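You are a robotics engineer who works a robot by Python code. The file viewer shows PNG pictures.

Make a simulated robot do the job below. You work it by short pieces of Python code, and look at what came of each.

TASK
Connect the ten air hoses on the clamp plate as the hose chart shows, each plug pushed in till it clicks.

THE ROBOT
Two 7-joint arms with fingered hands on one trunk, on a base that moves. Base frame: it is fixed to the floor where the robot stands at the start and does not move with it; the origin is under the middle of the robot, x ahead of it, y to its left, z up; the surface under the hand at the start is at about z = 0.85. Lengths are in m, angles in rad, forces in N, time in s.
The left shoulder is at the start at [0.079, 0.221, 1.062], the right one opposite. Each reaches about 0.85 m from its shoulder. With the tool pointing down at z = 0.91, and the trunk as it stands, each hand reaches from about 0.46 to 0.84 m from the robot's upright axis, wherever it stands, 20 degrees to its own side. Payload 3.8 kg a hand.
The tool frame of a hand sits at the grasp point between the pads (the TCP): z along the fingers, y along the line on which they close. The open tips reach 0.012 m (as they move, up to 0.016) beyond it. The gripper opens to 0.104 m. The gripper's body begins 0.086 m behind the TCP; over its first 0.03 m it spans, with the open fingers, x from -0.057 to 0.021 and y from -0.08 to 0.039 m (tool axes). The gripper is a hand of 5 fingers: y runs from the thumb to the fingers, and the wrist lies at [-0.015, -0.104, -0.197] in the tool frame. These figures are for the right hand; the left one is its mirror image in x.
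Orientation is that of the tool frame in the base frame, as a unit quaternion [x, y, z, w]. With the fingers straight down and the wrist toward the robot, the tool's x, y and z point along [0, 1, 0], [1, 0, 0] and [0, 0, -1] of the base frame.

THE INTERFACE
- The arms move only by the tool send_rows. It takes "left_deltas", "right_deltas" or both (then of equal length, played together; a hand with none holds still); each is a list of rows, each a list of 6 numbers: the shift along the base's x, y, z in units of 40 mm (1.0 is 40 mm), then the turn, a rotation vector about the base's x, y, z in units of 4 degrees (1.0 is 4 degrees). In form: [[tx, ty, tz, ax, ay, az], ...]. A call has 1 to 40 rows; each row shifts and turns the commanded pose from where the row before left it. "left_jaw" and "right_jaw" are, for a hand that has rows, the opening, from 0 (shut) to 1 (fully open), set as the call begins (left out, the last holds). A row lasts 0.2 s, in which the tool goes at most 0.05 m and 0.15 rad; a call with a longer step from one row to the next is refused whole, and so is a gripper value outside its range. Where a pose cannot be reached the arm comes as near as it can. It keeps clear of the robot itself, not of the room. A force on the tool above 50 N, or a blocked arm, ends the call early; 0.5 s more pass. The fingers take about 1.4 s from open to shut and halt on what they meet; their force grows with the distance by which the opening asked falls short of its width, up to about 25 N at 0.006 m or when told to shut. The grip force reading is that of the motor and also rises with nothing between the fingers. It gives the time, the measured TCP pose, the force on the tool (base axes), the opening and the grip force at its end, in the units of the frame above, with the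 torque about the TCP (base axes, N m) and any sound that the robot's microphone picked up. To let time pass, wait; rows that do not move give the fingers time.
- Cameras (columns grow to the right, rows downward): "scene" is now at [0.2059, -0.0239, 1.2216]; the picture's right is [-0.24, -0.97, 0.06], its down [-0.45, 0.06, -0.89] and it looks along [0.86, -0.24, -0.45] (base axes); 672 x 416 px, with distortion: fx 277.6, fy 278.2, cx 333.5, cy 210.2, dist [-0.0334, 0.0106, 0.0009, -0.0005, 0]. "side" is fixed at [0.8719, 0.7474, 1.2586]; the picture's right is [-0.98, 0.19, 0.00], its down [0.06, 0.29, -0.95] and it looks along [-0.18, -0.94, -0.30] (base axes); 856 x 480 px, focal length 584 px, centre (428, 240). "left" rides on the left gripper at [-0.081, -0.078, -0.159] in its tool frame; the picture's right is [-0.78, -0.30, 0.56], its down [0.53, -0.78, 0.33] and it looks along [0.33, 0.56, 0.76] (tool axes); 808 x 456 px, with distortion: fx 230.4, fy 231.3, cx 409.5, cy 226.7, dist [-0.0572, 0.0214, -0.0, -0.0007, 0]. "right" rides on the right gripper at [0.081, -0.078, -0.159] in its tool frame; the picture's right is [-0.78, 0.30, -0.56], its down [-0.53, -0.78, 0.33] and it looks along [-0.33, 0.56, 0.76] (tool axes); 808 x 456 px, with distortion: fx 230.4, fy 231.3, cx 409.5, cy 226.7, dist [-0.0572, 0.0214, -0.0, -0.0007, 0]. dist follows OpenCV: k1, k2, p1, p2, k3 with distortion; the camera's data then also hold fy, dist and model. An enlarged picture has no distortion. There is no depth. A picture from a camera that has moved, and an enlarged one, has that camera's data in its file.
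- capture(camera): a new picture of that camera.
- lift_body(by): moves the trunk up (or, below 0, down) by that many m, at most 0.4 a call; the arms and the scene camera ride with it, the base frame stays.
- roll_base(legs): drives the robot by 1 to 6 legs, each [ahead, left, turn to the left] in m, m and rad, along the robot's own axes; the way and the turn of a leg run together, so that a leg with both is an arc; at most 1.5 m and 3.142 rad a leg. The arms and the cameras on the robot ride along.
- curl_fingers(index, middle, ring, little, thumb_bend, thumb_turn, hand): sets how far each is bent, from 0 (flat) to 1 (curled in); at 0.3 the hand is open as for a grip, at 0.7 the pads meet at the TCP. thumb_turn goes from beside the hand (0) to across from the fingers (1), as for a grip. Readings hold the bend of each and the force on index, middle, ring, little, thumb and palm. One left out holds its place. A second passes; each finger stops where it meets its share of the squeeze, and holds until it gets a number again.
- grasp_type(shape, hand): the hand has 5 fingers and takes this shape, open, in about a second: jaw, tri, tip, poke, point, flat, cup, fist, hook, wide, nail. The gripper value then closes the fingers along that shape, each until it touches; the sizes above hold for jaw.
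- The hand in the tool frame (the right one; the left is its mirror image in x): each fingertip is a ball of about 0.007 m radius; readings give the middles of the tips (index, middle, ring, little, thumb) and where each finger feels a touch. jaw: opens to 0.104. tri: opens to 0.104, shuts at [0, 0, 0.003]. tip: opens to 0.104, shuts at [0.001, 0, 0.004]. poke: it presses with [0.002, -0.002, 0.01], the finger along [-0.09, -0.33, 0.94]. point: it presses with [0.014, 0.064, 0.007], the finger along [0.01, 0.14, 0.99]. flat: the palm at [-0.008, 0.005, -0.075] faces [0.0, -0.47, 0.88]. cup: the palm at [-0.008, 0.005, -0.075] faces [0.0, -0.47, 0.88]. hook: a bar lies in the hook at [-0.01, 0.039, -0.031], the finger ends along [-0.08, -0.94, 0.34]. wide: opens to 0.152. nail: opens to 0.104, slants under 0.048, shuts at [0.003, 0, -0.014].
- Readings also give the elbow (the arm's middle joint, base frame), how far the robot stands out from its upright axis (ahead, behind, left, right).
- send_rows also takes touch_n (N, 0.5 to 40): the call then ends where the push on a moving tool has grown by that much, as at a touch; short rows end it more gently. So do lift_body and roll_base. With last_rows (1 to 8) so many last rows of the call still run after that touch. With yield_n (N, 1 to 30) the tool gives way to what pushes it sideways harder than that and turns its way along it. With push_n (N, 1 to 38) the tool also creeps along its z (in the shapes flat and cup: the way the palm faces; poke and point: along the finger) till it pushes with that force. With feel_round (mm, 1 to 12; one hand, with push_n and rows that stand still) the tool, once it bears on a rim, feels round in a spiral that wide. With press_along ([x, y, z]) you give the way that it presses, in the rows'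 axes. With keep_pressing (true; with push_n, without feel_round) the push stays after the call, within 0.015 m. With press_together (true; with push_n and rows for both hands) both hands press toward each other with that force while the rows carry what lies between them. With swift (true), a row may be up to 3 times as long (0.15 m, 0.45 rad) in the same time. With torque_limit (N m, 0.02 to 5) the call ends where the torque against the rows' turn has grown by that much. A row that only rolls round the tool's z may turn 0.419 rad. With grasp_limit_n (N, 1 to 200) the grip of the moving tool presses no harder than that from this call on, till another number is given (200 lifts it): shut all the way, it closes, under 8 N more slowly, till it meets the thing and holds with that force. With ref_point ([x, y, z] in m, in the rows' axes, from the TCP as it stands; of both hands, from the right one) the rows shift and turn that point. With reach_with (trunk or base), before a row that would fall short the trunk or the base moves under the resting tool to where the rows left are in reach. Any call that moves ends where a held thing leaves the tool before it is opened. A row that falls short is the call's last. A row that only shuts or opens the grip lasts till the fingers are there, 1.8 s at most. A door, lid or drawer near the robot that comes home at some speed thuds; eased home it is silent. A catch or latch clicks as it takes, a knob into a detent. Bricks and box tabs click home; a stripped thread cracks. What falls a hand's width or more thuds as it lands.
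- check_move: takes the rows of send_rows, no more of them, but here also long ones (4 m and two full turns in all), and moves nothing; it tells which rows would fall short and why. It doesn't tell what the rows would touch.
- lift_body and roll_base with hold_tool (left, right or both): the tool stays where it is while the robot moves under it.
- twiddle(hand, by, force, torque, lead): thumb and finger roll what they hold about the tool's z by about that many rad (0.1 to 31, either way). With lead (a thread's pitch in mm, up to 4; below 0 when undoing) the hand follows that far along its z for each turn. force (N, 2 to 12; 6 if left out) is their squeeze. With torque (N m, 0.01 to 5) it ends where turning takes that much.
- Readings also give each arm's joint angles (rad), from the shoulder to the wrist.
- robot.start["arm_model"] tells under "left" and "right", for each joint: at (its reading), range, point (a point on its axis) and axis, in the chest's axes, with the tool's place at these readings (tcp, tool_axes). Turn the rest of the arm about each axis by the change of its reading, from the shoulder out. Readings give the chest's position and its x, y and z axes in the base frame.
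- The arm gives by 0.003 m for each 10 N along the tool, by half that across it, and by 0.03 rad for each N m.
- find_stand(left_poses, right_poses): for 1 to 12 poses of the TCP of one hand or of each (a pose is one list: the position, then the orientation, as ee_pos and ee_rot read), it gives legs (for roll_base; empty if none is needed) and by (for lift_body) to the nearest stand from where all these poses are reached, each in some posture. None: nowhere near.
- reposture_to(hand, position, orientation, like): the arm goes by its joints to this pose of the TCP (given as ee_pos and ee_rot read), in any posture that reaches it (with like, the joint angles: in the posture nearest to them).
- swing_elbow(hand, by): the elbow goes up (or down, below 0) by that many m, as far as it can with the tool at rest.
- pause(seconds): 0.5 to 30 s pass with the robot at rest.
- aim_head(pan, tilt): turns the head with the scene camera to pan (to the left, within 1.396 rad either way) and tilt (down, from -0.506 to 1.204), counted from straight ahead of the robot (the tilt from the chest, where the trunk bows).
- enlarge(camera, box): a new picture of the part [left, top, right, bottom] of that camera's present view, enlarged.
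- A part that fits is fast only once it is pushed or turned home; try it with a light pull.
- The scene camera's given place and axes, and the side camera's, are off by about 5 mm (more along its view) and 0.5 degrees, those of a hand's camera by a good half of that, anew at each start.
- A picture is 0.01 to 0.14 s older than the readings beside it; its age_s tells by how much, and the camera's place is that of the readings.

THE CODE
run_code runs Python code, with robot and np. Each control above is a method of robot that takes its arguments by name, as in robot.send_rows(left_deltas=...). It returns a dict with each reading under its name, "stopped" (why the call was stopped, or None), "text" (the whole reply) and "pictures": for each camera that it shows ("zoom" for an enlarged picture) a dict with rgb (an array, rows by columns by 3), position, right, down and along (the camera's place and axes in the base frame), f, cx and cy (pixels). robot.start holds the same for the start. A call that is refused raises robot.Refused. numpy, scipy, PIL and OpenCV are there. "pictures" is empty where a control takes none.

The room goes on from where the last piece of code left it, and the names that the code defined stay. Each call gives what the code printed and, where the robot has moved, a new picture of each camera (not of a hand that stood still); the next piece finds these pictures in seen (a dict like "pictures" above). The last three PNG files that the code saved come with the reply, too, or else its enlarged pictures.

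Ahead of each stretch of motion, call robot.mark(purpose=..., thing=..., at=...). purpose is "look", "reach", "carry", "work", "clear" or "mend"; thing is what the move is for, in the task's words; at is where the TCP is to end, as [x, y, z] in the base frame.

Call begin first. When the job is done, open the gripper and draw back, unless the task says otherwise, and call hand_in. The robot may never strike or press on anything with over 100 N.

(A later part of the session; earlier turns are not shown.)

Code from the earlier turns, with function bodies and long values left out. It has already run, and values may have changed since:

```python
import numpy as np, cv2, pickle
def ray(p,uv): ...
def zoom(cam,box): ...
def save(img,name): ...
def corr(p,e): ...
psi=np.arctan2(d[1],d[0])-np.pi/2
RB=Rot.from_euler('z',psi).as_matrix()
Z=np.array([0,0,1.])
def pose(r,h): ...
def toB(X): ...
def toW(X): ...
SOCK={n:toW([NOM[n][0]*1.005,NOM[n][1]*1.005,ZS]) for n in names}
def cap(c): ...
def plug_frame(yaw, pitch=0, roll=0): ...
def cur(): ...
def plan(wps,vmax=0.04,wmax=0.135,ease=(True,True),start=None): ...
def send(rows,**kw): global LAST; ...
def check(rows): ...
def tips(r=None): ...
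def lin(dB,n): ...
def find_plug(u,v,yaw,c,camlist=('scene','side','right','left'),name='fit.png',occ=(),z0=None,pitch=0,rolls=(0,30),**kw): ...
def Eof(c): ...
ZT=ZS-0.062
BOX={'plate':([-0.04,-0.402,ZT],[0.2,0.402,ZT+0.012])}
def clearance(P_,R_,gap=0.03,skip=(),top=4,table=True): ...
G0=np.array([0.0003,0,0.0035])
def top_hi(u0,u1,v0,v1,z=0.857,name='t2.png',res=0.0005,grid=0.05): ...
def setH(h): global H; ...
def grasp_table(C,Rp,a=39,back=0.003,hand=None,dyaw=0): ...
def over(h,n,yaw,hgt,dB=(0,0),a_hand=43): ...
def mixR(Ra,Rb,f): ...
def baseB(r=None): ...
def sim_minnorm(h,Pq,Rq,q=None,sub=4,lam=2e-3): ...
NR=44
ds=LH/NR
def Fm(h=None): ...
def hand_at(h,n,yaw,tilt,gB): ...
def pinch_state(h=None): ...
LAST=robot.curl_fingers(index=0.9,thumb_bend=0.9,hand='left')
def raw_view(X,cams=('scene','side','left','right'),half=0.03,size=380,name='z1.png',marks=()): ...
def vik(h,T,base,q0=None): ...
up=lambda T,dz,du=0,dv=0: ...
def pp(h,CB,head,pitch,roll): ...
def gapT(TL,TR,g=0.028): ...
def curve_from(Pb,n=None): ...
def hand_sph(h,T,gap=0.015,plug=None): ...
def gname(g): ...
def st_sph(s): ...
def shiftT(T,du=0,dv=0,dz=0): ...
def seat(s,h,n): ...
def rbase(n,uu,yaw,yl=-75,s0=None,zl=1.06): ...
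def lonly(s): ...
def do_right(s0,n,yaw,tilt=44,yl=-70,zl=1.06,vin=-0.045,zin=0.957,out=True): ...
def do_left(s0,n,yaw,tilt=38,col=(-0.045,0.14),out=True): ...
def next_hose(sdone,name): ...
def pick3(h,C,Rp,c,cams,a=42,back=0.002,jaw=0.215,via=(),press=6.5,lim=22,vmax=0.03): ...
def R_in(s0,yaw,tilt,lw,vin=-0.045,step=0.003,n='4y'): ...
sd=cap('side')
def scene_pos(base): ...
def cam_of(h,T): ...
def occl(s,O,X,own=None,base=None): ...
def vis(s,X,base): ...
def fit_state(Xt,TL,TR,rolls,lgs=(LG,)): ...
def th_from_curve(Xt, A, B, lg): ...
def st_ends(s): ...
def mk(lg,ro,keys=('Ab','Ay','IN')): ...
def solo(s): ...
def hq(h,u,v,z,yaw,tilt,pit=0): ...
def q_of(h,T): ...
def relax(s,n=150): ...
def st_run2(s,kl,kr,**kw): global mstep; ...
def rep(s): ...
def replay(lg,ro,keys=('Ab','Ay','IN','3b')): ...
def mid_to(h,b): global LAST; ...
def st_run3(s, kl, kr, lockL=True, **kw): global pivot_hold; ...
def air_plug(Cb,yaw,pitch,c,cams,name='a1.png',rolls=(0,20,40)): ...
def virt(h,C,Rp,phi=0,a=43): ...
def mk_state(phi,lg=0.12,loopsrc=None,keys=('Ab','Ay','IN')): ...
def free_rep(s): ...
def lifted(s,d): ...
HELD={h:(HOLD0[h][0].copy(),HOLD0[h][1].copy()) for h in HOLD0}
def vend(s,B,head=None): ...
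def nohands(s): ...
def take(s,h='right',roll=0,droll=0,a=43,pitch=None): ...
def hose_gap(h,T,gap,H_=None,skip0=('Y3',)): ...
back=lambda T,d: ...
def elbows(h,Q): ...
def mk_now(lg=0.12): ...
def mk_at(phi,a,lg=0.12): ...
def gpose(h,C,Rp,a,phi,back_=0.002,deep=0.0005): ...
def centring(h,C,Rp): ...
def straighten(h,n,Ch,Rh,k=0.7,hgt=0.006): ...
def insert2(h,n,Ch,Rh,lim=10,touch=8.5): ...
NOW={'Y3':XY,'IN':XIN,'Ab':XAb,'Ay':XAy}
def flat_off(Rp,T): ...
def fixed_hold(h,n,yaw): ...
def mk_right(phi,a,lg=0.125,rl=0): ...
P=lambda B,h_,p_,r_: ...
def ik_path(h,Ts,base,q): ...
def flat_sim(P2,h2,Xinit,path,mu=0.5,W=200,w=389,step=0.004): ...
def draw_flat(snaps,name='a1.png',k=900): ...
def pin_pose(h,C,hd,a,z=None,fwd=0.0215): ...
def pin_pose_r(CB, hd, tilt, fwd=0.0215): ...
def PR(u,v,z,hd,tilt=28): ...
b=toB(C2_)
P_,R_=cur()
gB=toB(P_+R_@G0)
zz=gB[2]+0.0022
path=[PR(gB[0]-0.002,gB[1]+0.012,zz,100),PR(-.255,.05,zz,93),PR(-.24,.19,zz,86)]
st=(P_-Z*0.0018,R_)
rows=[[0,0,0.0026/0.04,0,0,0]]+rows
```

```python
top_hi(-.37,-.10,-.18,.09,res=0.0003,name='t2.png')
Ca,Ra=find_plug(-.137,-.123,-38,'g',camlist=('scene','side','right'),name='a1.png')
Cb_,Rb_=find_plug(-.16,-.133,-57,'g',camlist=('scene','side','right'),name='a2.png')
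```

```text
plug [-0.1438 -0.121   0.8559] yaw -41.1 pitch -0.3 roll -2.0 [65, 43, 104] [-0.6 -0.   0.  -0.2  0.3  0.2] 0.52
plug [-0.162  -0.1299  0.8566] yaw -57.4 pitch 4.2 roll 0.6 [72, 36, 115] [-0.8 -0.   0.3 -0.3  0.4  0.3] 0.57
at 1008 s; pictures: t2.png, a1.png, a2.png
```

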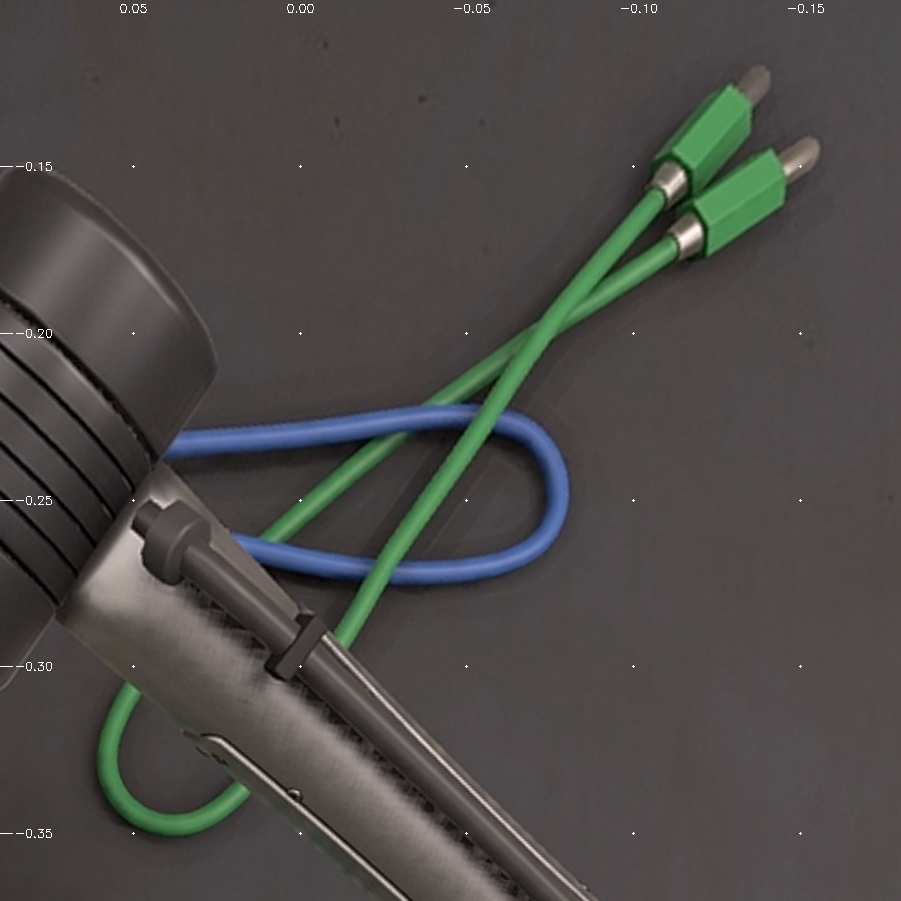

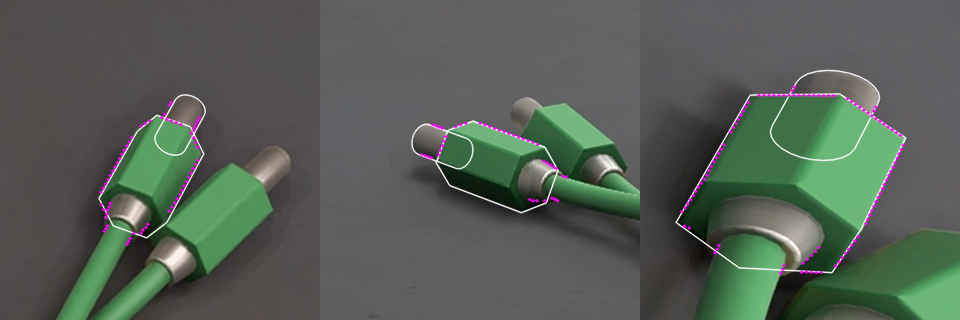

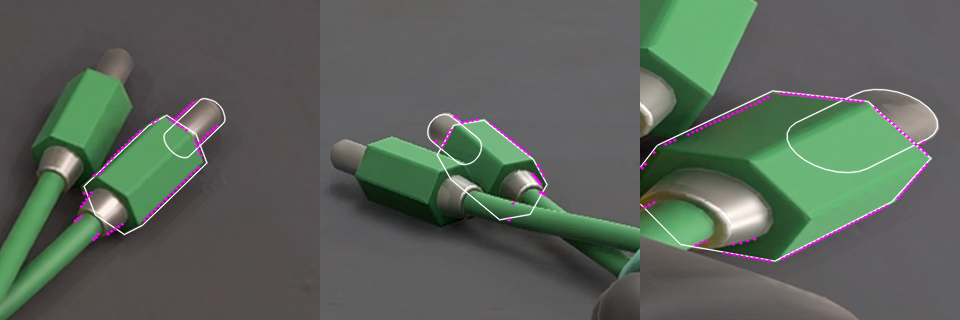

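```python
GP=np.array([(-.1536,-.1125),(-.172,-.095),(-.195,-.076),(-.225,-.057),(-.27,-.026),(-.30,-.008),(-.335,.015),(-.3475,.038),(-.335,.056),(-.31,.052),(-.285,.035),(-.262,.009),(-.228,-.035),(-.198,-.077),(-.18,-.104),(-.169,-.119)])
XG=toB(curve_from(np.c_[GP,np.full(len(GP),ZT+.003)],NR+1))[:,:2]
print(NR,ds)
P2=(-.1438,-.121); sns=[]
for path,mu in (([[-.2,-.19,-60],[-.25,-.28,-70],[-.22,-.36,-45],[-.1,-.37,-10],[-.01,-.352,0]],.4),
                ([[-.2,-.19,-60],[-.23,-.26,-60],[-.17,-.33,-30],[-.08,-.36,-10],[-.01,-.352,0]],.4),
                ([[-.16,-.19,-50],[-.16,-.26,-50],[-.12,-.33,-30],[-.06,-.35,-10],[-.01,-.352,0]],.4),
                ([[-.2,-.19,-60],[-.25,-.28,-70],[-.22,-.36,-45],[-.1,-.37,-10],[-.01,-.352,0]],.25)):
    sn,M=flat_sim(P2,-41,XG,path,mu=mu); sns.append(sn); print([(s[1][-1].round(3).tolist(),round(np.degrees(s[2]))) for s in sn], np.abs(M).max().round())
draw_flat(sns)
```

```text
length 0.522
44 0.011954545454545456
[([-0.159, -0.132], -56), ([-0.151, -0.14], -56), ([-0.137, -0.149], -27), ([-0.135, -0.15], 5), ([-0.135, -0.15], 36), ([-0.134, -0.149], 60)] 3.0
[([-0.159, -0.132], -56), ([-0.151, -0.14], -56), ([-0.139, -0.149], -30), ([-0.135, -0.149], 8), ([-0.134, -0.148], 40), ([-0.133, -0.148], 60)] 2.0
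[([-0.159, -0.132], -56), ([-0.137, -0.154], -57), ([-0.104, -0.176], -36), ([-0.094, -0.177], 2), ([-0.092, -0.176], 28), ([-0.091, -0.176], 45)] 1.0
[([-0.158, -0.132], -56), ([-0.146, -0.145], -52), ([-0.134, -0.154], -26), ([-0.132, -0.155], 6), ([-0.132, -0.156], 36), ([-0.132, -0.156], 61)] 3.0
at 1008 s; pictures: a1.png
```

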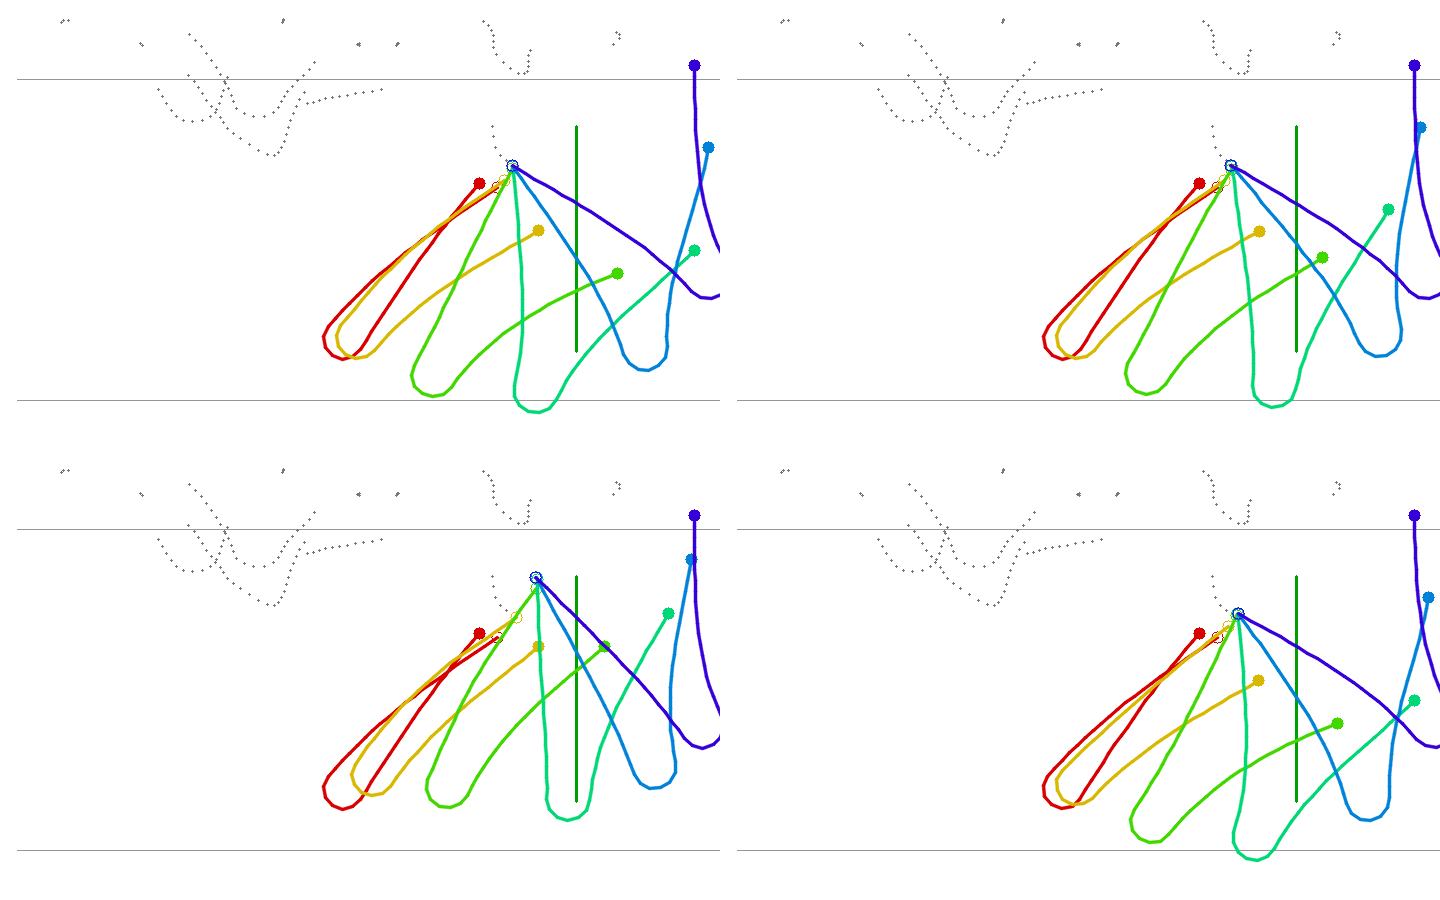

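```python
print(BOX)
print(toB(sd['position']).round(3))
for base in ((-.674,.118,-8.8),(-.674,0.0,-8.8),(-.674,-.08,-5),(-.674,-.15,0)):
    print('base',base)
    for yaw in (-15,-30,-45,-60):
        T=hand_at('right','BLOW',yaw,43,[0,0,0.016]); q,er,mg,el=vik('right',T,base,np.array([.5,.6,-.5,1.7,.5,-1.0,.9])); print('  ',yaw,round(float(er),3),round(float(mg),2),q.round(2),el.round(2))
    T=grasp_table(Ca,Ra,a=42,hand='right'); q,er,mg,el=vik('right',T,base); print('   pick',round(float(er),3),round(float(mg),2),q.round(2),el.round(2))
    T=pose(LAST,'right'); q,er,mg,el=vik('right',T,base); print('   blue',round(float(er),3),round(float(mg),2),q.round(2),el.round(2))
setH('right')
for yaw in (-15,-30,-45,-60): print(yaw,clearance(*hand_at('right','BLOW',yaw,43,[0,0,0.016]),gap=0.02))
X=SOCK['BLOW']; raw_view(X+Z*0.04,half=0.16,size=600,cams=('scene','side'))
```

```text
{'plate': ([-0.038, -0.402, np.float64(0.8487761411819321)], [0.215, 0.402, np.float64(0.8607761411819321)]), 'AIR': ([-0.025, 0.32699999999999996, np.float64(0.8487761411819321)], [0.078, 0.377, np.float64(0.9107761411819322)]), 'A': ([-0.025, 0.24000000000000002, np.float64(0.8487761411819321)], [0.078, 0.28400000000000003, np.float64(0.9107761411819322)]), 'B': ([-0.025, 0.15, np.float64(0.8487761411819321)], [0.078, 0.19399999999999998, np.float64(0.9107761411819322)]), 'valves': ([-0.025, -0.126, np.float64(0.8487761411819321)], [0.078, 0.126, np.float64(0.9107761411819322)]), 'C': ([-0.025, -0.19399999999999998, np.float64(0.8487761411819321)], [0.078, -0.15, np.float64(0.9107761411819322)]), 'D': ([-0.025, -0.28400000000000003, np.float64(0.8487761411819321)], [0.078, -0.24000000000000002, np.float64(0.9107761411819322)]), 'BLOW': ([-0.025, -0.377, np.float64(0.8487761411819321)], [0.078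, -0.32699999999999996, np.float64(0.9107761411819322)]), 'sol': ([0.088, -0.081, np.float64(0.8487761411819321)], [0.135, 0.081, 0.924]), 'bodyA': ([0.088, 0.23600000000000002, np.float64(0.8487761411819321)], [0.155, 0.28800000000000003, 0.935]), 'armA': ([0.135, 0.252, np.float64(0.8487761411819321)], [0.16, 0.272, 0.998]), 'padA': ([0.115, 0.251, 0.978], [0.14, 0.273, 0.998]), 'bodyB': ([0.088, 0.146, np.float64(0.8487761411819321)], [0.155, 0.19799999999999998, 0.935]), 'armB': ([0.135, 0.16199999999999998, np.float64(0.8487761411819321)], [0.16, 0.182, 0.998]), 'padB': ([0.115, 0.16099999999999998, 0.978], [0.14, 0.183, 0.998]), 'bodyC': ([0.088, -0.19799999999999998, np.float64(0.8487761411819321)], [0.155, -0.146, 0.935]), 'armC': ([0.135, -0.182, np.float64(0.8487761411819321)], [0.16, -0.16199999999999998, 0.998]), 'padC': ([0.115, -0.183, 0.978], [0.14, -0.16099999999999998, 0.998]), 'bodyD': ([0.088, -0.28800000000000003, np.float64(0.8487761411819321)], [0.155, -0.23600000000000002, 0.935]), 'armD': ([0.135, -0.272, np.float64(0.8487761411819321)], [0.16, -0.252, 0.998]), 'padD': ([0.115, -0.273, 0.978], [0.14, -0.251, 0.998]), 'reg': ([0.095, 0.327, np.float64(0.8487761411819321)], [0.147, 0.377, 0.987]), 'noz': ([0.07, -0.36, np.float64(0.8487761411819321)], [0.13, -0.344, 0.99]), 'wall': ([0.25, -1, 0.8], [0.3, 1, 2]), 'tray': ([-0.345, 0.447, 0.8], [-0.04, 0.68, 0.905]), 'nozz': ([-0.165, 0.468, 0.8], [0.03, 0.68, 0.955]), 'fixplate': ([-0.357, -0.9, 0.8], [-0.103, -0.455, 0.864]), 'fixblock': ([-0.25, -0.512, 0.8], [-0.198, -0.482, 0.905]), 'fixpin': ([-0.24, -0.545, 0.8], [-0.17, -0.528, 0.925]), 'fixbar': ([-0.335, -0.62, 0.8], [-0.11, -0.563, 0.915]), 'bars': ([-0.095, -0.67, 0.8], [-0.005, -0.446, 0.868])}
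[-0.241  0.935  1.259]
base (-0.674, 0.118, -8.8)
   -15 0.067 0.03 [ 1.46  0.4  -0.38  0.06  1.37 -1.06 -0.37] [-0.41 -0.25  1.14]
   -30 0.005 0.09 [ 1.42  0.4  -0.27  0.12  1.19 -0.83 -0.12] [-0.42 -0.25  1.13]
   -45 0.0 0.78 [ 1.07  0.55 -0.42  0.81  0.9  -0.76  0.69] [-0.47 -0.28  1.05]
   -60 0.0 0.92 [ 0.96  0.52 -0.38  1.02  0.44 -0.83  1.23] [-0.48 -0.27  1.02]
   pick 0.0 0.52 [ 0.77  0.86 -1.06  2.    0.15 -0.91 -0.03] [-0.56 -0.33  1.02]
   blue 0.0 0.56 [ 0.73  0.29 -1.13  1.95  0.25 -1.26  1.37] [-0.5  -0.19  0.95]
base (-0.674, 0.0, -8.8)
   -15 0.0 0.5 [ 1.23  0.38 -0.42  0.54  1.29 -0.96  0.01] [-0.43 -0.36  1.08]
   -30 0.0 0.91 [ 1.03  0.51 -0.53  0.98  1.04 -0.81  0.62] [-0.47 -0.39  1.04]
   -45 0.0 0.91 [ 0.93  0.51 -0.51  1.18  0.6  -0.85  1.15] [-0.48 -0.38  1.02]
   -60 0.0 0.81 [ 0.88  0.41 -0.46  1.27  0.2  -0.99  1.51] [-0.48 -0.36  1.  ]
   pick 0.0 0.59 [ 0.84  0.54 -1.2   1.92  0.   -1.14  0.05] [-0.5  -0.38  0.99]
   blue 0.0 0.36 [ 0.86 -0.04 -1.3   1.64  0.18 -1.27  1.54] [-0.46 -0.22  0.97]
base (-0.674, -0.08, -5)
   -15 0.0 0.92 [ 1.02  0.52 -0.54  1.    1.21 -0.89  0.4 ] [-0.44 -0.45  1.03]
   -30 0.0 0.96 [ 0.91  0.56 -0.55  1.25  0.83 -0.83  0.94] [-0.46 -0.46  1.02]
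   -45 0.0 0.89 [ 0.83  0.49 -0.5   1.38  0.4  -0.95  1.36] [-0.47 -0.45  0.99]
   -60 0.0 0.77 [ 0.8   0.37 -0.47  1.42  0.06 -1.12  1.65] [-0.46 -0.41  0.98]
   pick 0.0 0.67 [ 0.87  0.38 -1.25  1.84 -0.08 -1.28  0.12] [-0.46 -0.4   0.98]
   blue 0.0 0.17 [ 0.94 -0.23 -1.36  1.39  0.16 -1.25  1.65] [-0.43 -0.23  0.99]
base (-0.674, -0.15, 0)
   -15 0.0 1.0 [ 0.91  0.6  -0.55  1.25  1.07 -0.85  0.68] [-0.44 -0.52  1.02]
   -30 0.0 0.98 [ 0.81  0.57 -0.51  1.43  0.64 -0.9   1.16] [-0.45 -0.52  1.  ]
   -45 0.0 0.87 [ 0.75  0.47 -0.46  1.52  0.25 -1.05  1.5 ] [-0.45 -0.49  0.98]
   -60 0.0 0.73 [ 0.74  0.33 -0.45  1.52 -0.07 -1.23  1.73] [-0.45 -0.45  0.96]
   pick 0.0 0.63 [ 0.9   0.26 -1.29  1.75 -0.13 -1.38  0.19] [-0.42 -0.42  0.98]
   blue 0.0 0.01 [ 1.03 -0.39 -1.38  1.11  0.18 -1.2   1.75] [-0.42 -0.23  1.02]
-15 [(0.0081, 'BLOW', 'idxT'), (0.0161, 'noz', 'idx1'), (0.0581, 'D', 'thT'), (0.0581, 'plate', 'idxT')]
-30 [(0.0081, 'BLOW', 'idxT'), (0.0218, 'noz', 'idx0'), (0.0538, 'D', 'thT'), (0.0581, 'plate', 'idxT')]
-45 [(0.0081, 'BLOW', 'idxT'), (0.0255, 'noz', 'idxT'), (0.0502, 'D', 'thT'), (0.0581, 'plate', 'idxT')]
-60 [(0.0081, 'BLOW', 'idxT'), (0.0293, 'noz', 'idxT'), (0.0473, 'D', 'thT'), (0.0558, 'plugDb', 'th1')]
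at 1008 s; pictures: z1.png
```

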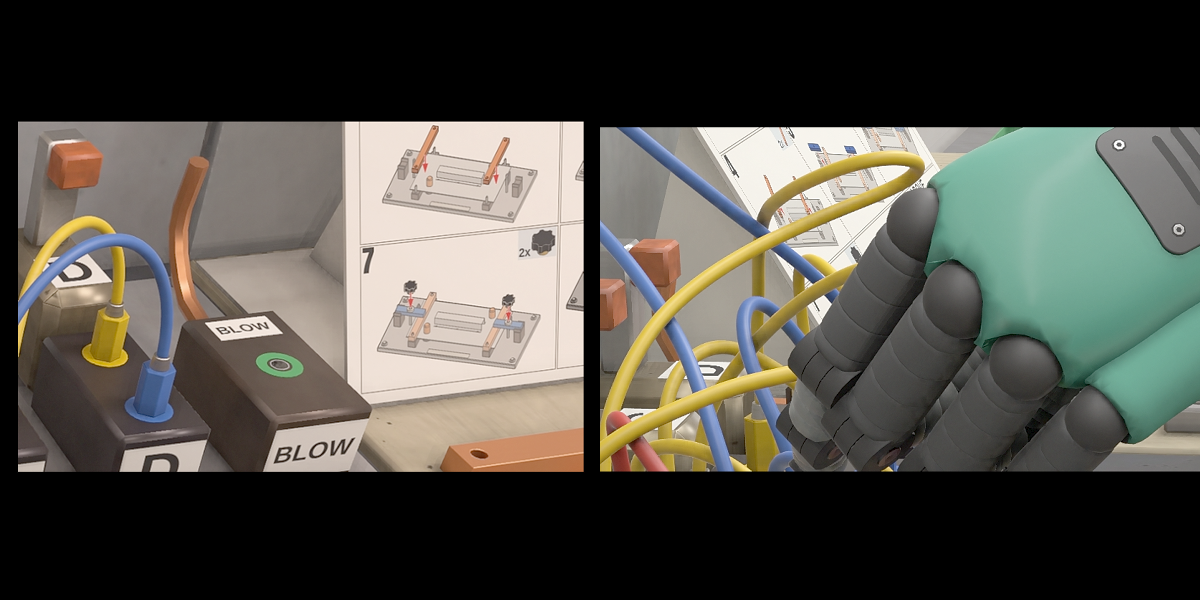

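```python
ps=corr(cap('scene'),Eof('scene')); pd=corr(cap('side'),Eof('side'))
zs=corr(zoom('scene',[440,40,620,200]),Eof('scene')); zd=corr(zoom('side',[270,90,420,230]),Eof('side'))
print(zs['rgb'].shape,zd['rgb'].shape)
save(zs['rgb'],'a1.png'); save(zd['rgb'],'a2.png')
```

```text
(416, 672, 3) (480, 856, 3)
at 1008 s; pictures: a1.png, a2.png
```

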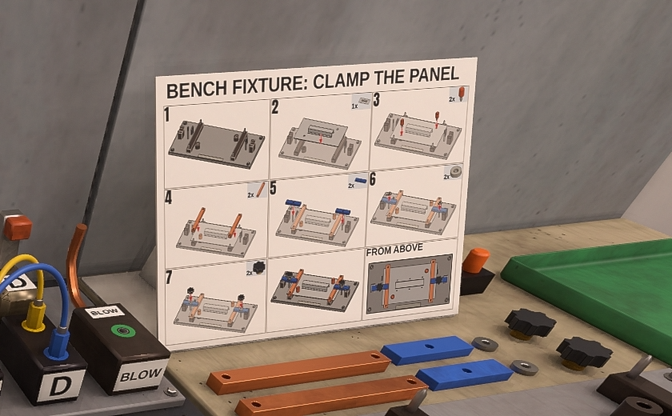

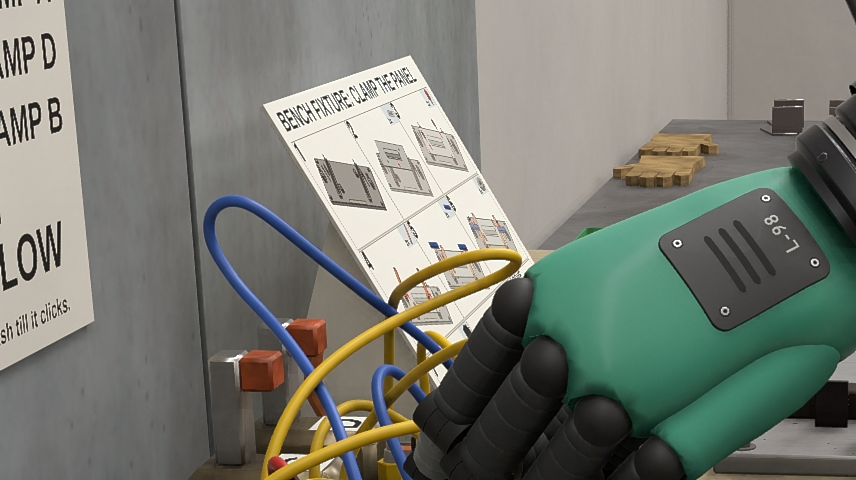

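```python
def ray_(z,x,y):
    d=z['along']+z['right']*(x-z['cx'])/z['f']+z['down']*(y-z['cy'])/z['f']; return z['position'],d/np.linalg.norm(d)
def tri_(rs):
    A=np.zeros((3,3)); b=np.zeros(3)
    for o,d in rs: M=np.eye(3)-np.outer(d,d); A+=M; b+=M@o
    return np.linalg.solve(A,b)
def onz(z,x,y,h):
    o,d=ray_(z,x,y); return o+d*(h-o[2])/d[2]
TL_=tri_([ray_(zs,156,76),ray_(zd,264,104)]); TR_=tri_([ray_(zs,477,57),ray_(zd,411,55)]); BL_=onz(zs,161,361,0.852); BR_=onz(zs,458,314,0.852)
print(toB(np.array([TL_,TR_,BL_,BR_])).round(3))
CARD=np.array([BL_+(BR_-BL_)*a+(TL_-BL_)*b for a in np.linspace(0,1,40) for b in np.linspace(0,1,30)])
def card_gap(T,gap=0.025):
    S=hand_sph('right',T,gap); d=np.linalg.norm(S[:,None,:3]-CARD[None],axis=2)-S[:,3:4]; i=np.unravel_index(d.argmin(),d.shape)[0]; return round(float(d.min()),3),gname(S[i,4])
for yaw in (-15,-30,-45,-60,-75): print(yaw,card_gap(hand_at('right','BLOW',yaw,43,[0,0,0.016])),card_gap(hand_at('right','BLOW',yaw,55,[0,0,0.016])))
```

```text
[[ 0.202 -0.43   1.114]
 [ 0.201 -0.848  1.114]
 [ 0.038 -0.426  0.852]
 [ 0.054 -0.854  0.852]]
-15 (0.043, 'Rring') (0.037, 'Rlit')
-30 (0.049, 'Rmid') (0.046, 'Rmid')
-45 (0.056, 'Rmid') (0.054, 'Rmid')
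-60 (0.062, 'Ridx') (0.062, 'Ridx')
-75 (0.065, 'Ridx') (0.065, 'Ridx')
at 1008 s; pictures: none, as the robot has not moved
```

```python
for i in range(6):
    z0=0.85+i*0.044; BOX['card%d'%i]=([0.036+i*0.0275,-0.86,z0-0.0],[0.25,-0.424,z0+0.044])
setH('right')
def gA(C,Rp,along,lat,dz,a=42):
    T=grasp_table(C,Rp,a=a,back=-along,hand='right'); d=Rp[:,2]*[1,1,0]; d/=np.linalg.norm(d); r_=np.cross(d,Z); return T[0]+r_*lat+Z*dz,T[1]
Ra0=plug_frame(psi+np.radians(-41),0,0); Ca0=toW([-.1438,-.121,ZT+.0075])
hvA=gA(Ca0,Ra0,0.021,-0.008,0.018)
T0=cur(); w=[up(T0,0.028,0,-0.004),(toW([-.21,.06,.925]),mixR(T0[1],hvA[1],0.45)),up(hvA,0.035,-0.012,0.02),hvA]
rows,Pq,Rq=plan(w,vmax=0.04); check(rows)
print([clearance(P_,R_,0.03,top=1)[0] for P_,R_ in zip(Pq,Rq)])
print([gapT(pose(LAST,'left'),(P_,R_))[0] for P_,R_ in zip(Pq,Rq)])
print([min(hose_gap('right',(P_,R_),0.03,{k:NOW[k] for k in('Ab','Ay','IN')}).values()) for P_,R_ in zip(Pq,Rq)])
qq=sim_minnorm('right',Pq,Rq); print(qq[::3].round(2),qq[-1].round(2))
g=gA(Ca0,Ra0,-0.002,0,0); hold=(g[1].T@(Ca0-g[0]),g[1].T@Ra0); HELD['right']=hold
keys=[pp('right',[-.146,-.126,.878],-43,0,3),pp('right',[-.165,-.20,.915],-52,8,35),pp('right',[-.165,-.28,.95],-52,28,72),pp('right',[-.09,-.34,.985],-48,62,88),over('right','BLOW',-45,0.034,(-0.02,0.0),38),over('right','BLOW',-45,0.012,(0,0),38)]
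rows2,P2_,R2q=plan(keys,start=g,vmax=0.035); print(len(rows2))
for P_,R_ in zip(P2_,R2q): print(toB(P_).round(3),clearance(P_,R_,0.015,top=2),toB(P_+R_@[-0.015,-0.104,-0.197]).round(2))
q2=sim_minnorm('right',P2_,R2q,q=qq[-1]); print(q2[::2].round(2),q2[-1].round(2))
```

```text
16 rows: every row is in reach
right fingertips at the last pose, as now bent (base frame): [[0.695, -0.299, 0.875], [0.663, -0.276, 0.919], [0.664, -0.283, 0.937], [0.665, -0.287, 0.95], [0.675, -0.312, 0.875]]
[(0.0223, 'table', 'idxT'), (0.0369, 'table', 'thT'), (0.0443, 'table', 'thT'), (0.051, 'table', 'thT'), (0.0566, 'table', 'thT'), (0.0604, 'table', 'thT'), (0.0619, 'table', 'thT'), (0.0616, 'table', 'thT'), (0.0611, 'table', 'thT'), (0.0604, 'table', 'thT'), (0.0594, 'table', 'thT'), (0.0582, 'table', 'thT'), (0.0566, 'table', 'thT'), (0.0535, 'table', 'idxT'), (0.0328, 'table', 'idxT'), (0.0194, 'table', 'idxT')]
[0.139, 0.131, 0.132, 0.141, 0.156, 0.175, 0.197, 0.22, 0.247, 0.276, 0.298, 0.318, 0.335, 0.348, 0.368, 0.374]
[(86, 'Rmid'), (90, 'Rmid'), (88, 'Rmid'), (84, 'Rmid'), (77, 'Ridx'), (74, 'Ridx'), (77, 'Ridx'), (83, 'Ridx'), (93, 'Ridx'), (104, 'Ridx'), (116, 'Ridx'), (127, 'Ridx'), (135, 'Ridx'), (142, 'Ridx'), (148, 'Rmid'), (149, 'Rmid')]
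[[ 0.61  0.21 -0.99  1.98  0.2  -1.34  1.23]
 [ 0.77  0.29 -1.01  2.05  0.28 -1.46  1.  ]
 [ 0.88  0.48 -1.02  2.11  0.36 -1.44  0.69]
 [ 0.94  0.68 -1.06  2.11  0.38 -1.28  0.38]
 [ 0.98  0.85 -1.13  2.05  0.34 -1.06  0.07]
 [ 0.95  0.88 -1.18  1.94  0.25 -0.88 -0.01]] [ 0.95  0.88 -1.18  1.94  0.25 -0.88 -0.01]
23
[-0.148 -0.12   0.875] [(0.0155, 'table', 'thT'), (0.0246, 'table', 'th1')] [-0.32 -0.11  1.01]
[-0.151 -0.127  0.887] [(0.0264, 'table', 'thT'), (0.0349, 'table', 'th1')] [-0.33 -0.12  1.02]
[-0.155 -0.139  0.895] [(0.0326, 'table', 'thT'), (0.0404, 'table', 'th1')] [-0.34 -0.14  1.01]
[-0.161 -0.156  0.903] [(0.0386, 'table', 'thT'), (0.0455, 'table', 'th1')] [-0.36 -0.16  1.01]
[-0.166 -0.176  0.91 ] [(0.0444, 'table', 'thT'), (0.0505, 'table', 'th1')] [-0.37 -0.18  1.  ]
[-0.169 -0.194  0.917] [(0.0503, 'table', 'thT'), (0.0554, 'table', 'th1')] [-0.38 -0.2   1.  ]
[-0.17  -0.209  0.924] [(0.0556, 'table', 'thT'), (0.06, 'table', 'th1')] [-0.38 -0.21  0.99]
[-0.17  -0.224  0.93 ] [(0.0606, 'table', 'thT'), (0.0645, 'table', 'th1')] [-0.39 -0.23  0.99]
[-0.17  -0.239  0.936] [(0.0658, 'table', 'thT'), (0.0691, 'table', 'th1')] [-0.39 -0.24  0.98]
[-0.17  -0.254  0.942] [(0.0711, 'table', 'thT'), (0.0739, 'table', 'th1')] [-0.39 -0.25  0.98]
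[-0.17  -0.268  0.948] [(0.0767, 'table', 'thT'), (0.0788, 'table', 'th1')] [-0.39 -0.26  0.97]
[-0.17  -0.281  0.954] [(0.0798, 'table', 'wristE'), (0.0827, 'table', 'thT')] [-0.39 -0.27  0.97]
[-0.164 -0.296  0.962] [(0.0919, 'table', 'thT'), (0.0951, 'table', 'th1')] [-0.39 -0.28  0.99]
[-0.151 -0.311  0.972] [(0.102, 'table', 'thT'), (0.1065, 'table', 'th1')] [-0.37 -0.29  1.01]
[-0.133 -0.324  0.98 ] [(0.1114, 'table', 'thT'), (0.1154, 'BLOW', 'idxT')] [-0.35 -0.31  1.03]
[-0.114 -0.335  0.986] [(0.1044, 'BLOW', 'idxT'), (0.1152, 'D', 'thT')] [-0.33 -0.32  1.05]
[-0.095 -0.341  0.989] [(0.0934, 'BLOW', 'idxT'), (0.1059, 'D', 'thT')] [-0.31 -0.33  1.06]
[-0.071 -0.346  0.988] [(0.0793, 'BLOW', 'idxT'), (0.094, 'D', 'thT')] [-0.27 -0.34  1.08]
[-0.045 -0.35   0.986] [(0.0667, 'BLOW', 'thT'), (0.0811, 'plugDb', 'thT')] [-0.24 -0.35  1.1 ]
[-0.019 -0.352  0.983] [(0.0595, 'BLOW', 'thT'), (0.069, 'noz', 'idxT')] [-0.2  -0.36  1.11]
[ 0.002 -0.353  0.978] [(0.0488, 'noz', 'idx0'), (0.0569, 'BLOW', 'thT')] [-0.17 -0.37  1.12]
[ 0.018 -0.353  0.966] [(0.0321, 'noz', 'idxT'), (0.0446, 'BLOW', 'idxT')] [-0.15 -0.37  1.11]
[ 0.024 -0.353  0.955] [(0.0268, 'noz', 'idxT'), (0.0342, 'BLOW', 'idxT')] [-0.14 -0.37  1.1 ]
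[[ 0.88  0.92 -1.17  2.03  0.15 -0.91  0.09]
 [ 0.76  1.02 -1.06  2.1  -0.   -0.81  0.35]
 [ 0.56  1.15 -0.9   2.14 -0.26 -0.66  0.75]
 [ 0.34  1.21 -0.7   2.13 -0.56 -0.59  1.22]
 [ 0.16  1.22 -0.52  2.09 -0.8  -0.57  1.66]
 [ 0.02  1.19 -0.37  2.05 -0.97 -0.59  2.03]
 [ 0.    1.22 -0.29  2.03 -0.81 -0.59  2.15]
 [ 0.25  1.25 -0.4   1.94 -0.34 -0.53  2.01]
 [ 0.58  1.2  -0.59  1.78  0.14 -0.53  1.79]
 [ 0.98  1.05 -0.84  1.49  0.71 -0.62  1.35]
 [ 1.23  0.81 -0.91  1.05  1.07 -0.78  1.  ]
 [ 1.27  0.69 -0.92  0.84  1.11 -0.74  0.88]] [ 1.27  0.69 -0.92  0.84  1.11 -0.74  0.88]
at 1008 s; pictures: scene, side
```

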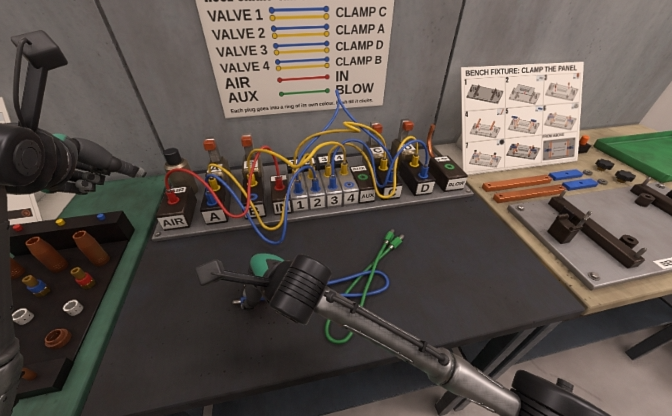

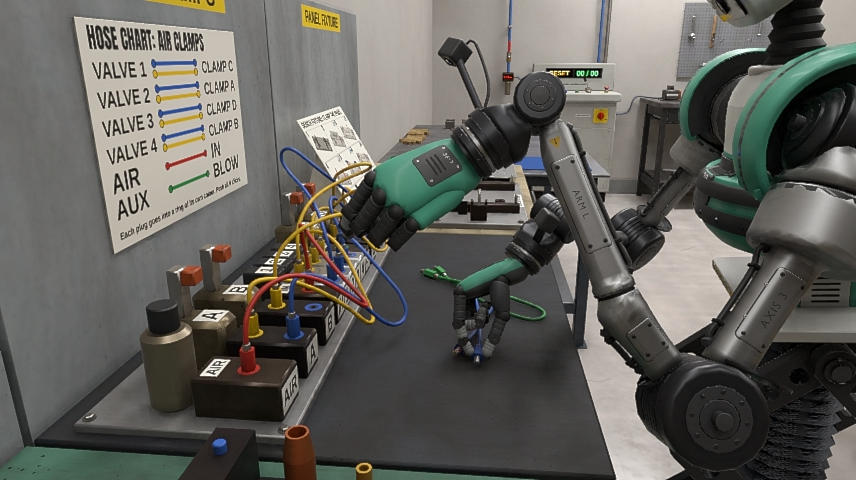

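```python
robot.mark(purpose='reach',thing='green hose plug for BLOW',at=g[0].tolist())
send([[0]*6]*2+rows+[[0]*6],jaw=0.3,grasp_limit_n=200)
err=cur()[0]-hvA[0]; print((err@RB).round(4),toB(tips()).round(4))
Ca,Ra=find_plug(-.1438,-.121,-41,'g',camlist=('scene','side','right'),name='a1.png',rolls=(0,))
Cb_,Rb_=find_plug(-.162,-.13,-57,'g',camlist=('scene','side','right'),name='a2.png',rolls=(0,))
raw_view(Ca,half=0.045,size=450,cams=('scene','side','right'))
```

```text
t 1012.9 stop: None | tcpB [-0.1253 -0.127   0.8786] F [ 1.1 -0.3  0.2] gap 0.0324 ff [0.0, 0.1, 0.0, 0.0, 0.0, 0.0] q [ 0.94  0.88 -1.17  1.95  0.24 -0.89 -0.  ] []
[-0.0008  0.0001  0.0001] [[-0.1077 -0.1118  0.876 ]
 [-0.1392 -0.1462  0.8758]]
Traceback (most recent call last):
  File "code33", line 51, in Eof
    def Eof(c): return E[c]+play(c,hand_err(c)[0]) if c in('right','left') else E[c]
                                   ~~~~~~~~^^^
  File "code33", line 44, in hand_err
    ob=[(n,{k:v for k,v in z.items() if k!='rgb'},uv) for n,z,uv,d in ring_check(c,verbose=False)]
                                                                      ~~~~~~~~~~^^^^^^^^^^^^^^^^^
  File "code32", line 9, in ring_check
    zc=corr(z,E[c]); q=ring_in(zc,X,colof(n),0.007)
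                       ~~~~~~~^^^^^^^^^^^^^^^^^^^^^
  File "code4", line 23, in ring_in
    P=onz(z,ct.reshape(-1,2).astype(float),X[2])[:,:2]
      ~~~^^^^^^^^^^^^^^^^^^^^^^^^^^^^^^^^^^^^^^^
TypeError: onz() missing 1 required positional argument: 'h'
at 1013 s; pictures: scene, right, side, 6339_zoom.png, 6341_zoom.png, 6343_zoom.png
```

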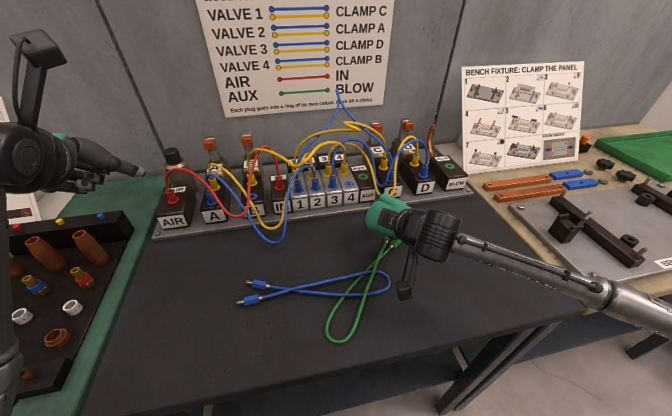

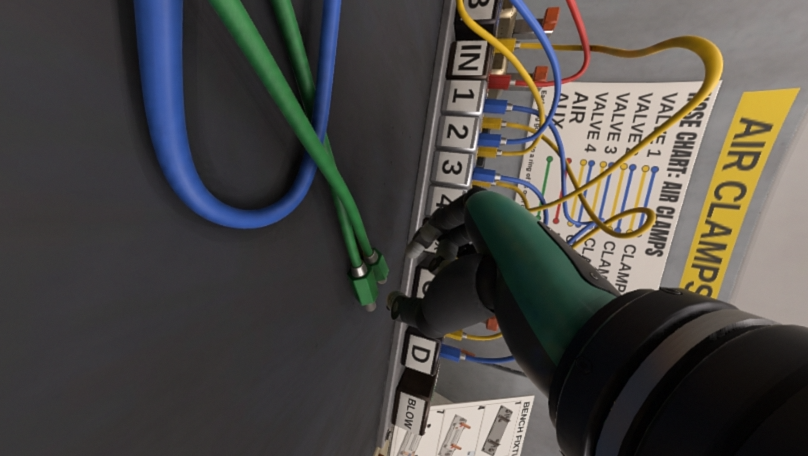

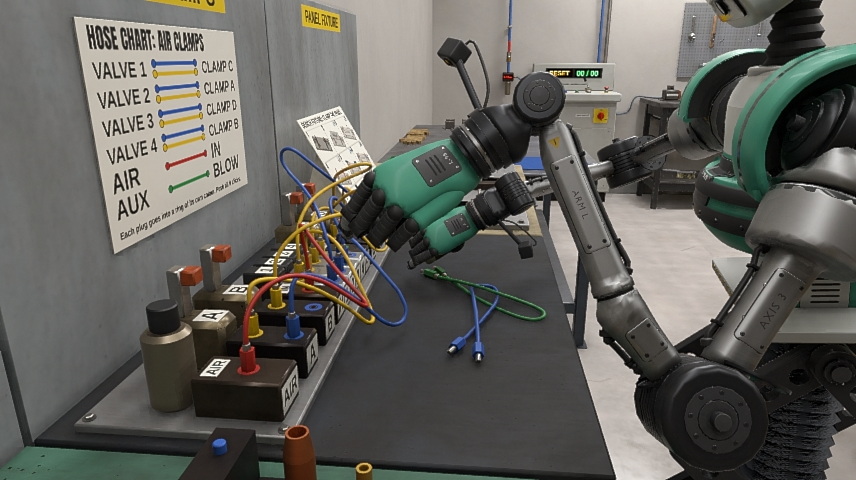

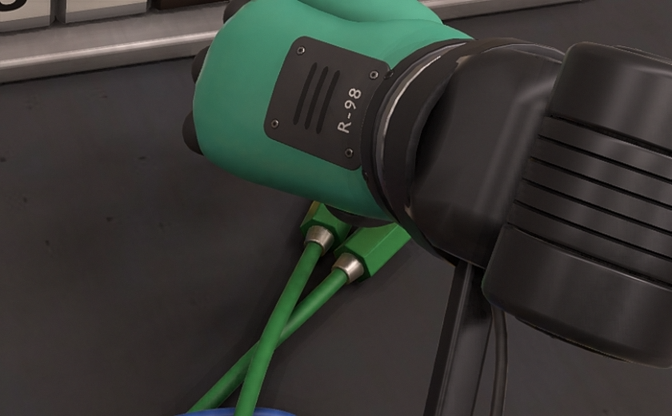

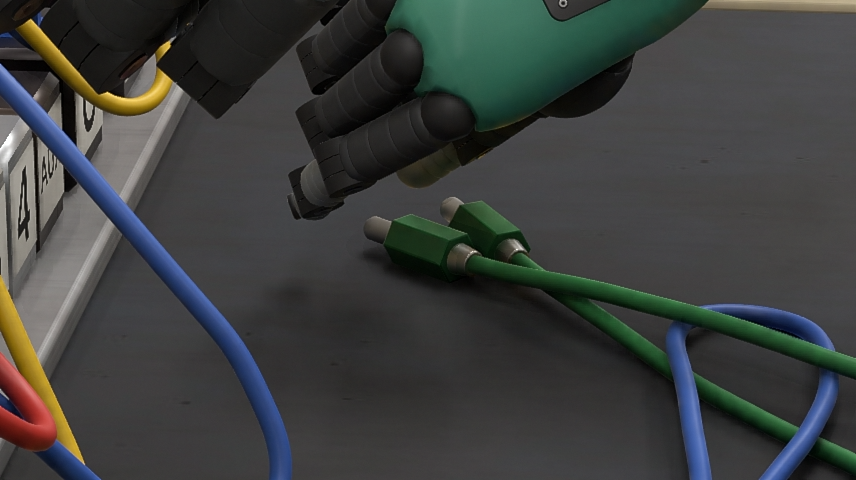

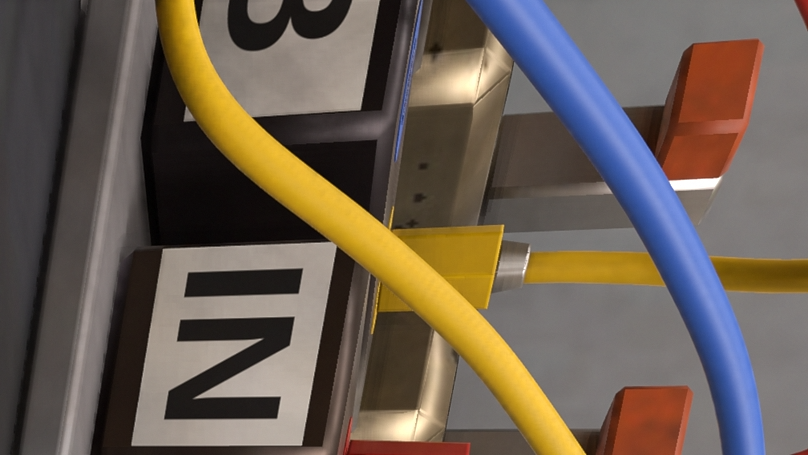

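```python
import linecache,re
def onz(p,uv,z):
    v=ray(p,uv); t=(z-p['position'][2])/v[:,2]
    return p['position']+v*t[:,None]
Ca,Ra=find_plug(-.1438,-.121,-41,'g',camlist=('scene','side','right'),name='a1.png',rolls=(0,))
Cb_,Rb_=find_plug(-.162,-.13,-57,'g',camlist=('scene','side','right'),name='a2.png',rolls=(0,))
raw_view(Ca,half=0.045,size=450,cams=('side','right'))
```

```text
plug [-0.1438 -0.1207  0.8556] yaw -39.5 pitch 0.0 roll 2.7 [28, 43, 38] [-0.6 -0.4  0.3 -0.3 -0.6  0.3] 0.63
plug [-0.162  -0.1303  0.8563] yaw -57.1 pitch 3.5 roll -6.0 [45, 32, 61] [-0.3 -0.3  0.4 -0.3 -0.4  0. ] 0.69
at 1013 s; pictures: a1.png, a2.png, z1.png
```

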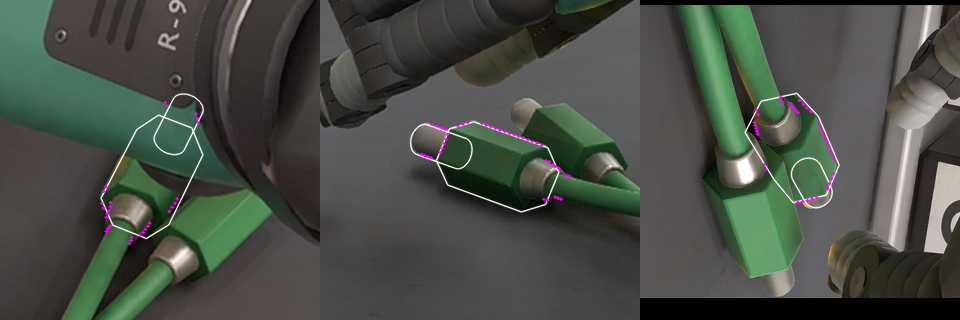

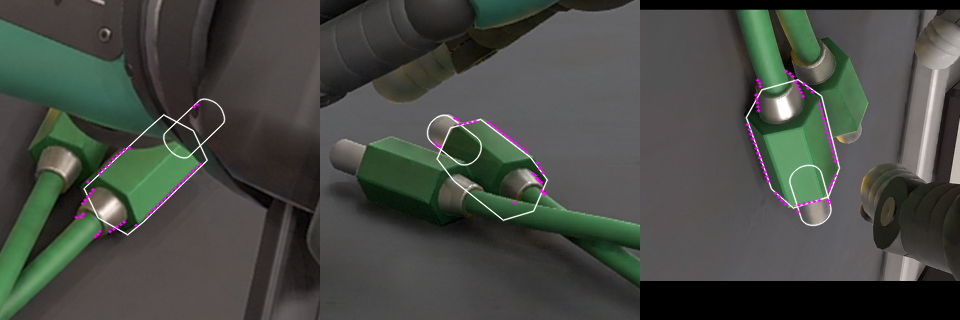

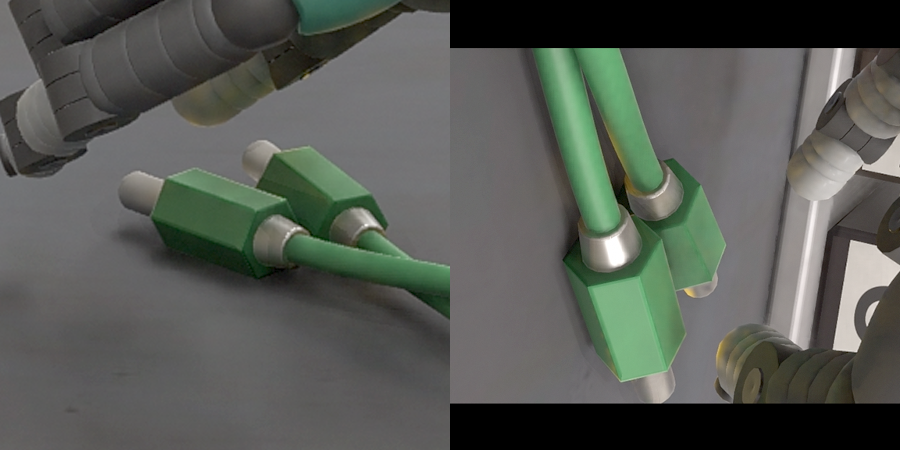

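```python
setH('right')
dz=0.0042
way=[gA(Ca0,Ra0,0.021,-0.0105,dz+0.004),gA(Ca0,Ra0,0.018,-0.008,dz),gA(Ca0,Ra0,0.013,-0.003,dz),gA(Ca0,Ra0,0.010,0.003,dz)]
def plug_pts(C,Rp): 
    d=Rp[:,2]; return np.array([np.r_[C+d*t,0.0082] for t in np.linspace(-0.011,0.008,8)]+[np.r_[C+d*t,0.004] for t in np.linspace(0.013,0.025,6)])
for T in way:
    S=hand_sph('right',T,0.0324)
    for nm,Q in (('a',plug_pts(Ca0,Ra0)),('b',plug_pts(Cb_,Rb_))):
        V=Q[None,:,:3]-S[:,None,:3]; d_=np.linalg.norm(V,axis=2)-S[:,3:4]-Q[None,:,3]; i,j=np.unravel_index(d_.argmin(),d_.shape); n_=V[i,j]/np.linalg.norm(V[i,j]); print(nm,round(d_.min()*1000,1),gname(S[i,4]),j,(n_@RB).round(2),end=' | ')
    print()
rows,Pq,Rq=plan(way,vmax=0.007,ease=(False,False)); print(len(rows))
send(rows+[[0]*6],touch_n=5); print(toB(tips()).round(4))
raw_view(Ca,half=0.045,size=450,cams=('scene','side','right'))
```

```text
a 5.2 Rth 7 [ 0.09  0.81 -0.58] | b 2.8 Rth 7 [-0.45  0.17 -0.87] | 
a 3.9 Rth 7 [ 0.29  0.86 -0.42] | b -2.3 Rth 7 [-0.36  0.22 -0.91] | 
a 6.7 Rth 7 [ 0.45  0.85 -0.28] | b -5.5 Rth 11 [-0.47 -0.28 -0.83] | 
a 5.4 Ridx 7 [-0.71 -0.65 -0.26] | b -5.6 Rth 11 [ 0.52  0.12 -0.85] | 
5
t 1014.5 stop: None | tcpB [-0.1412 -0.1289  0.8641] F [ 1.2 -0.5  0.1] gap 0.0324 ff [0.0, 0.0, 0.1, 0.0, 0.6, 0.0] q [ 0.9   0.92 -1.19  1.98  0.19 -0.87  0.04] []
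[[-0.1237 -0.1136  0.8614]
 [-0.1551 -0.1481  0.8614]]
at 1015 s; pictures: scene, right, side, z1.png
```

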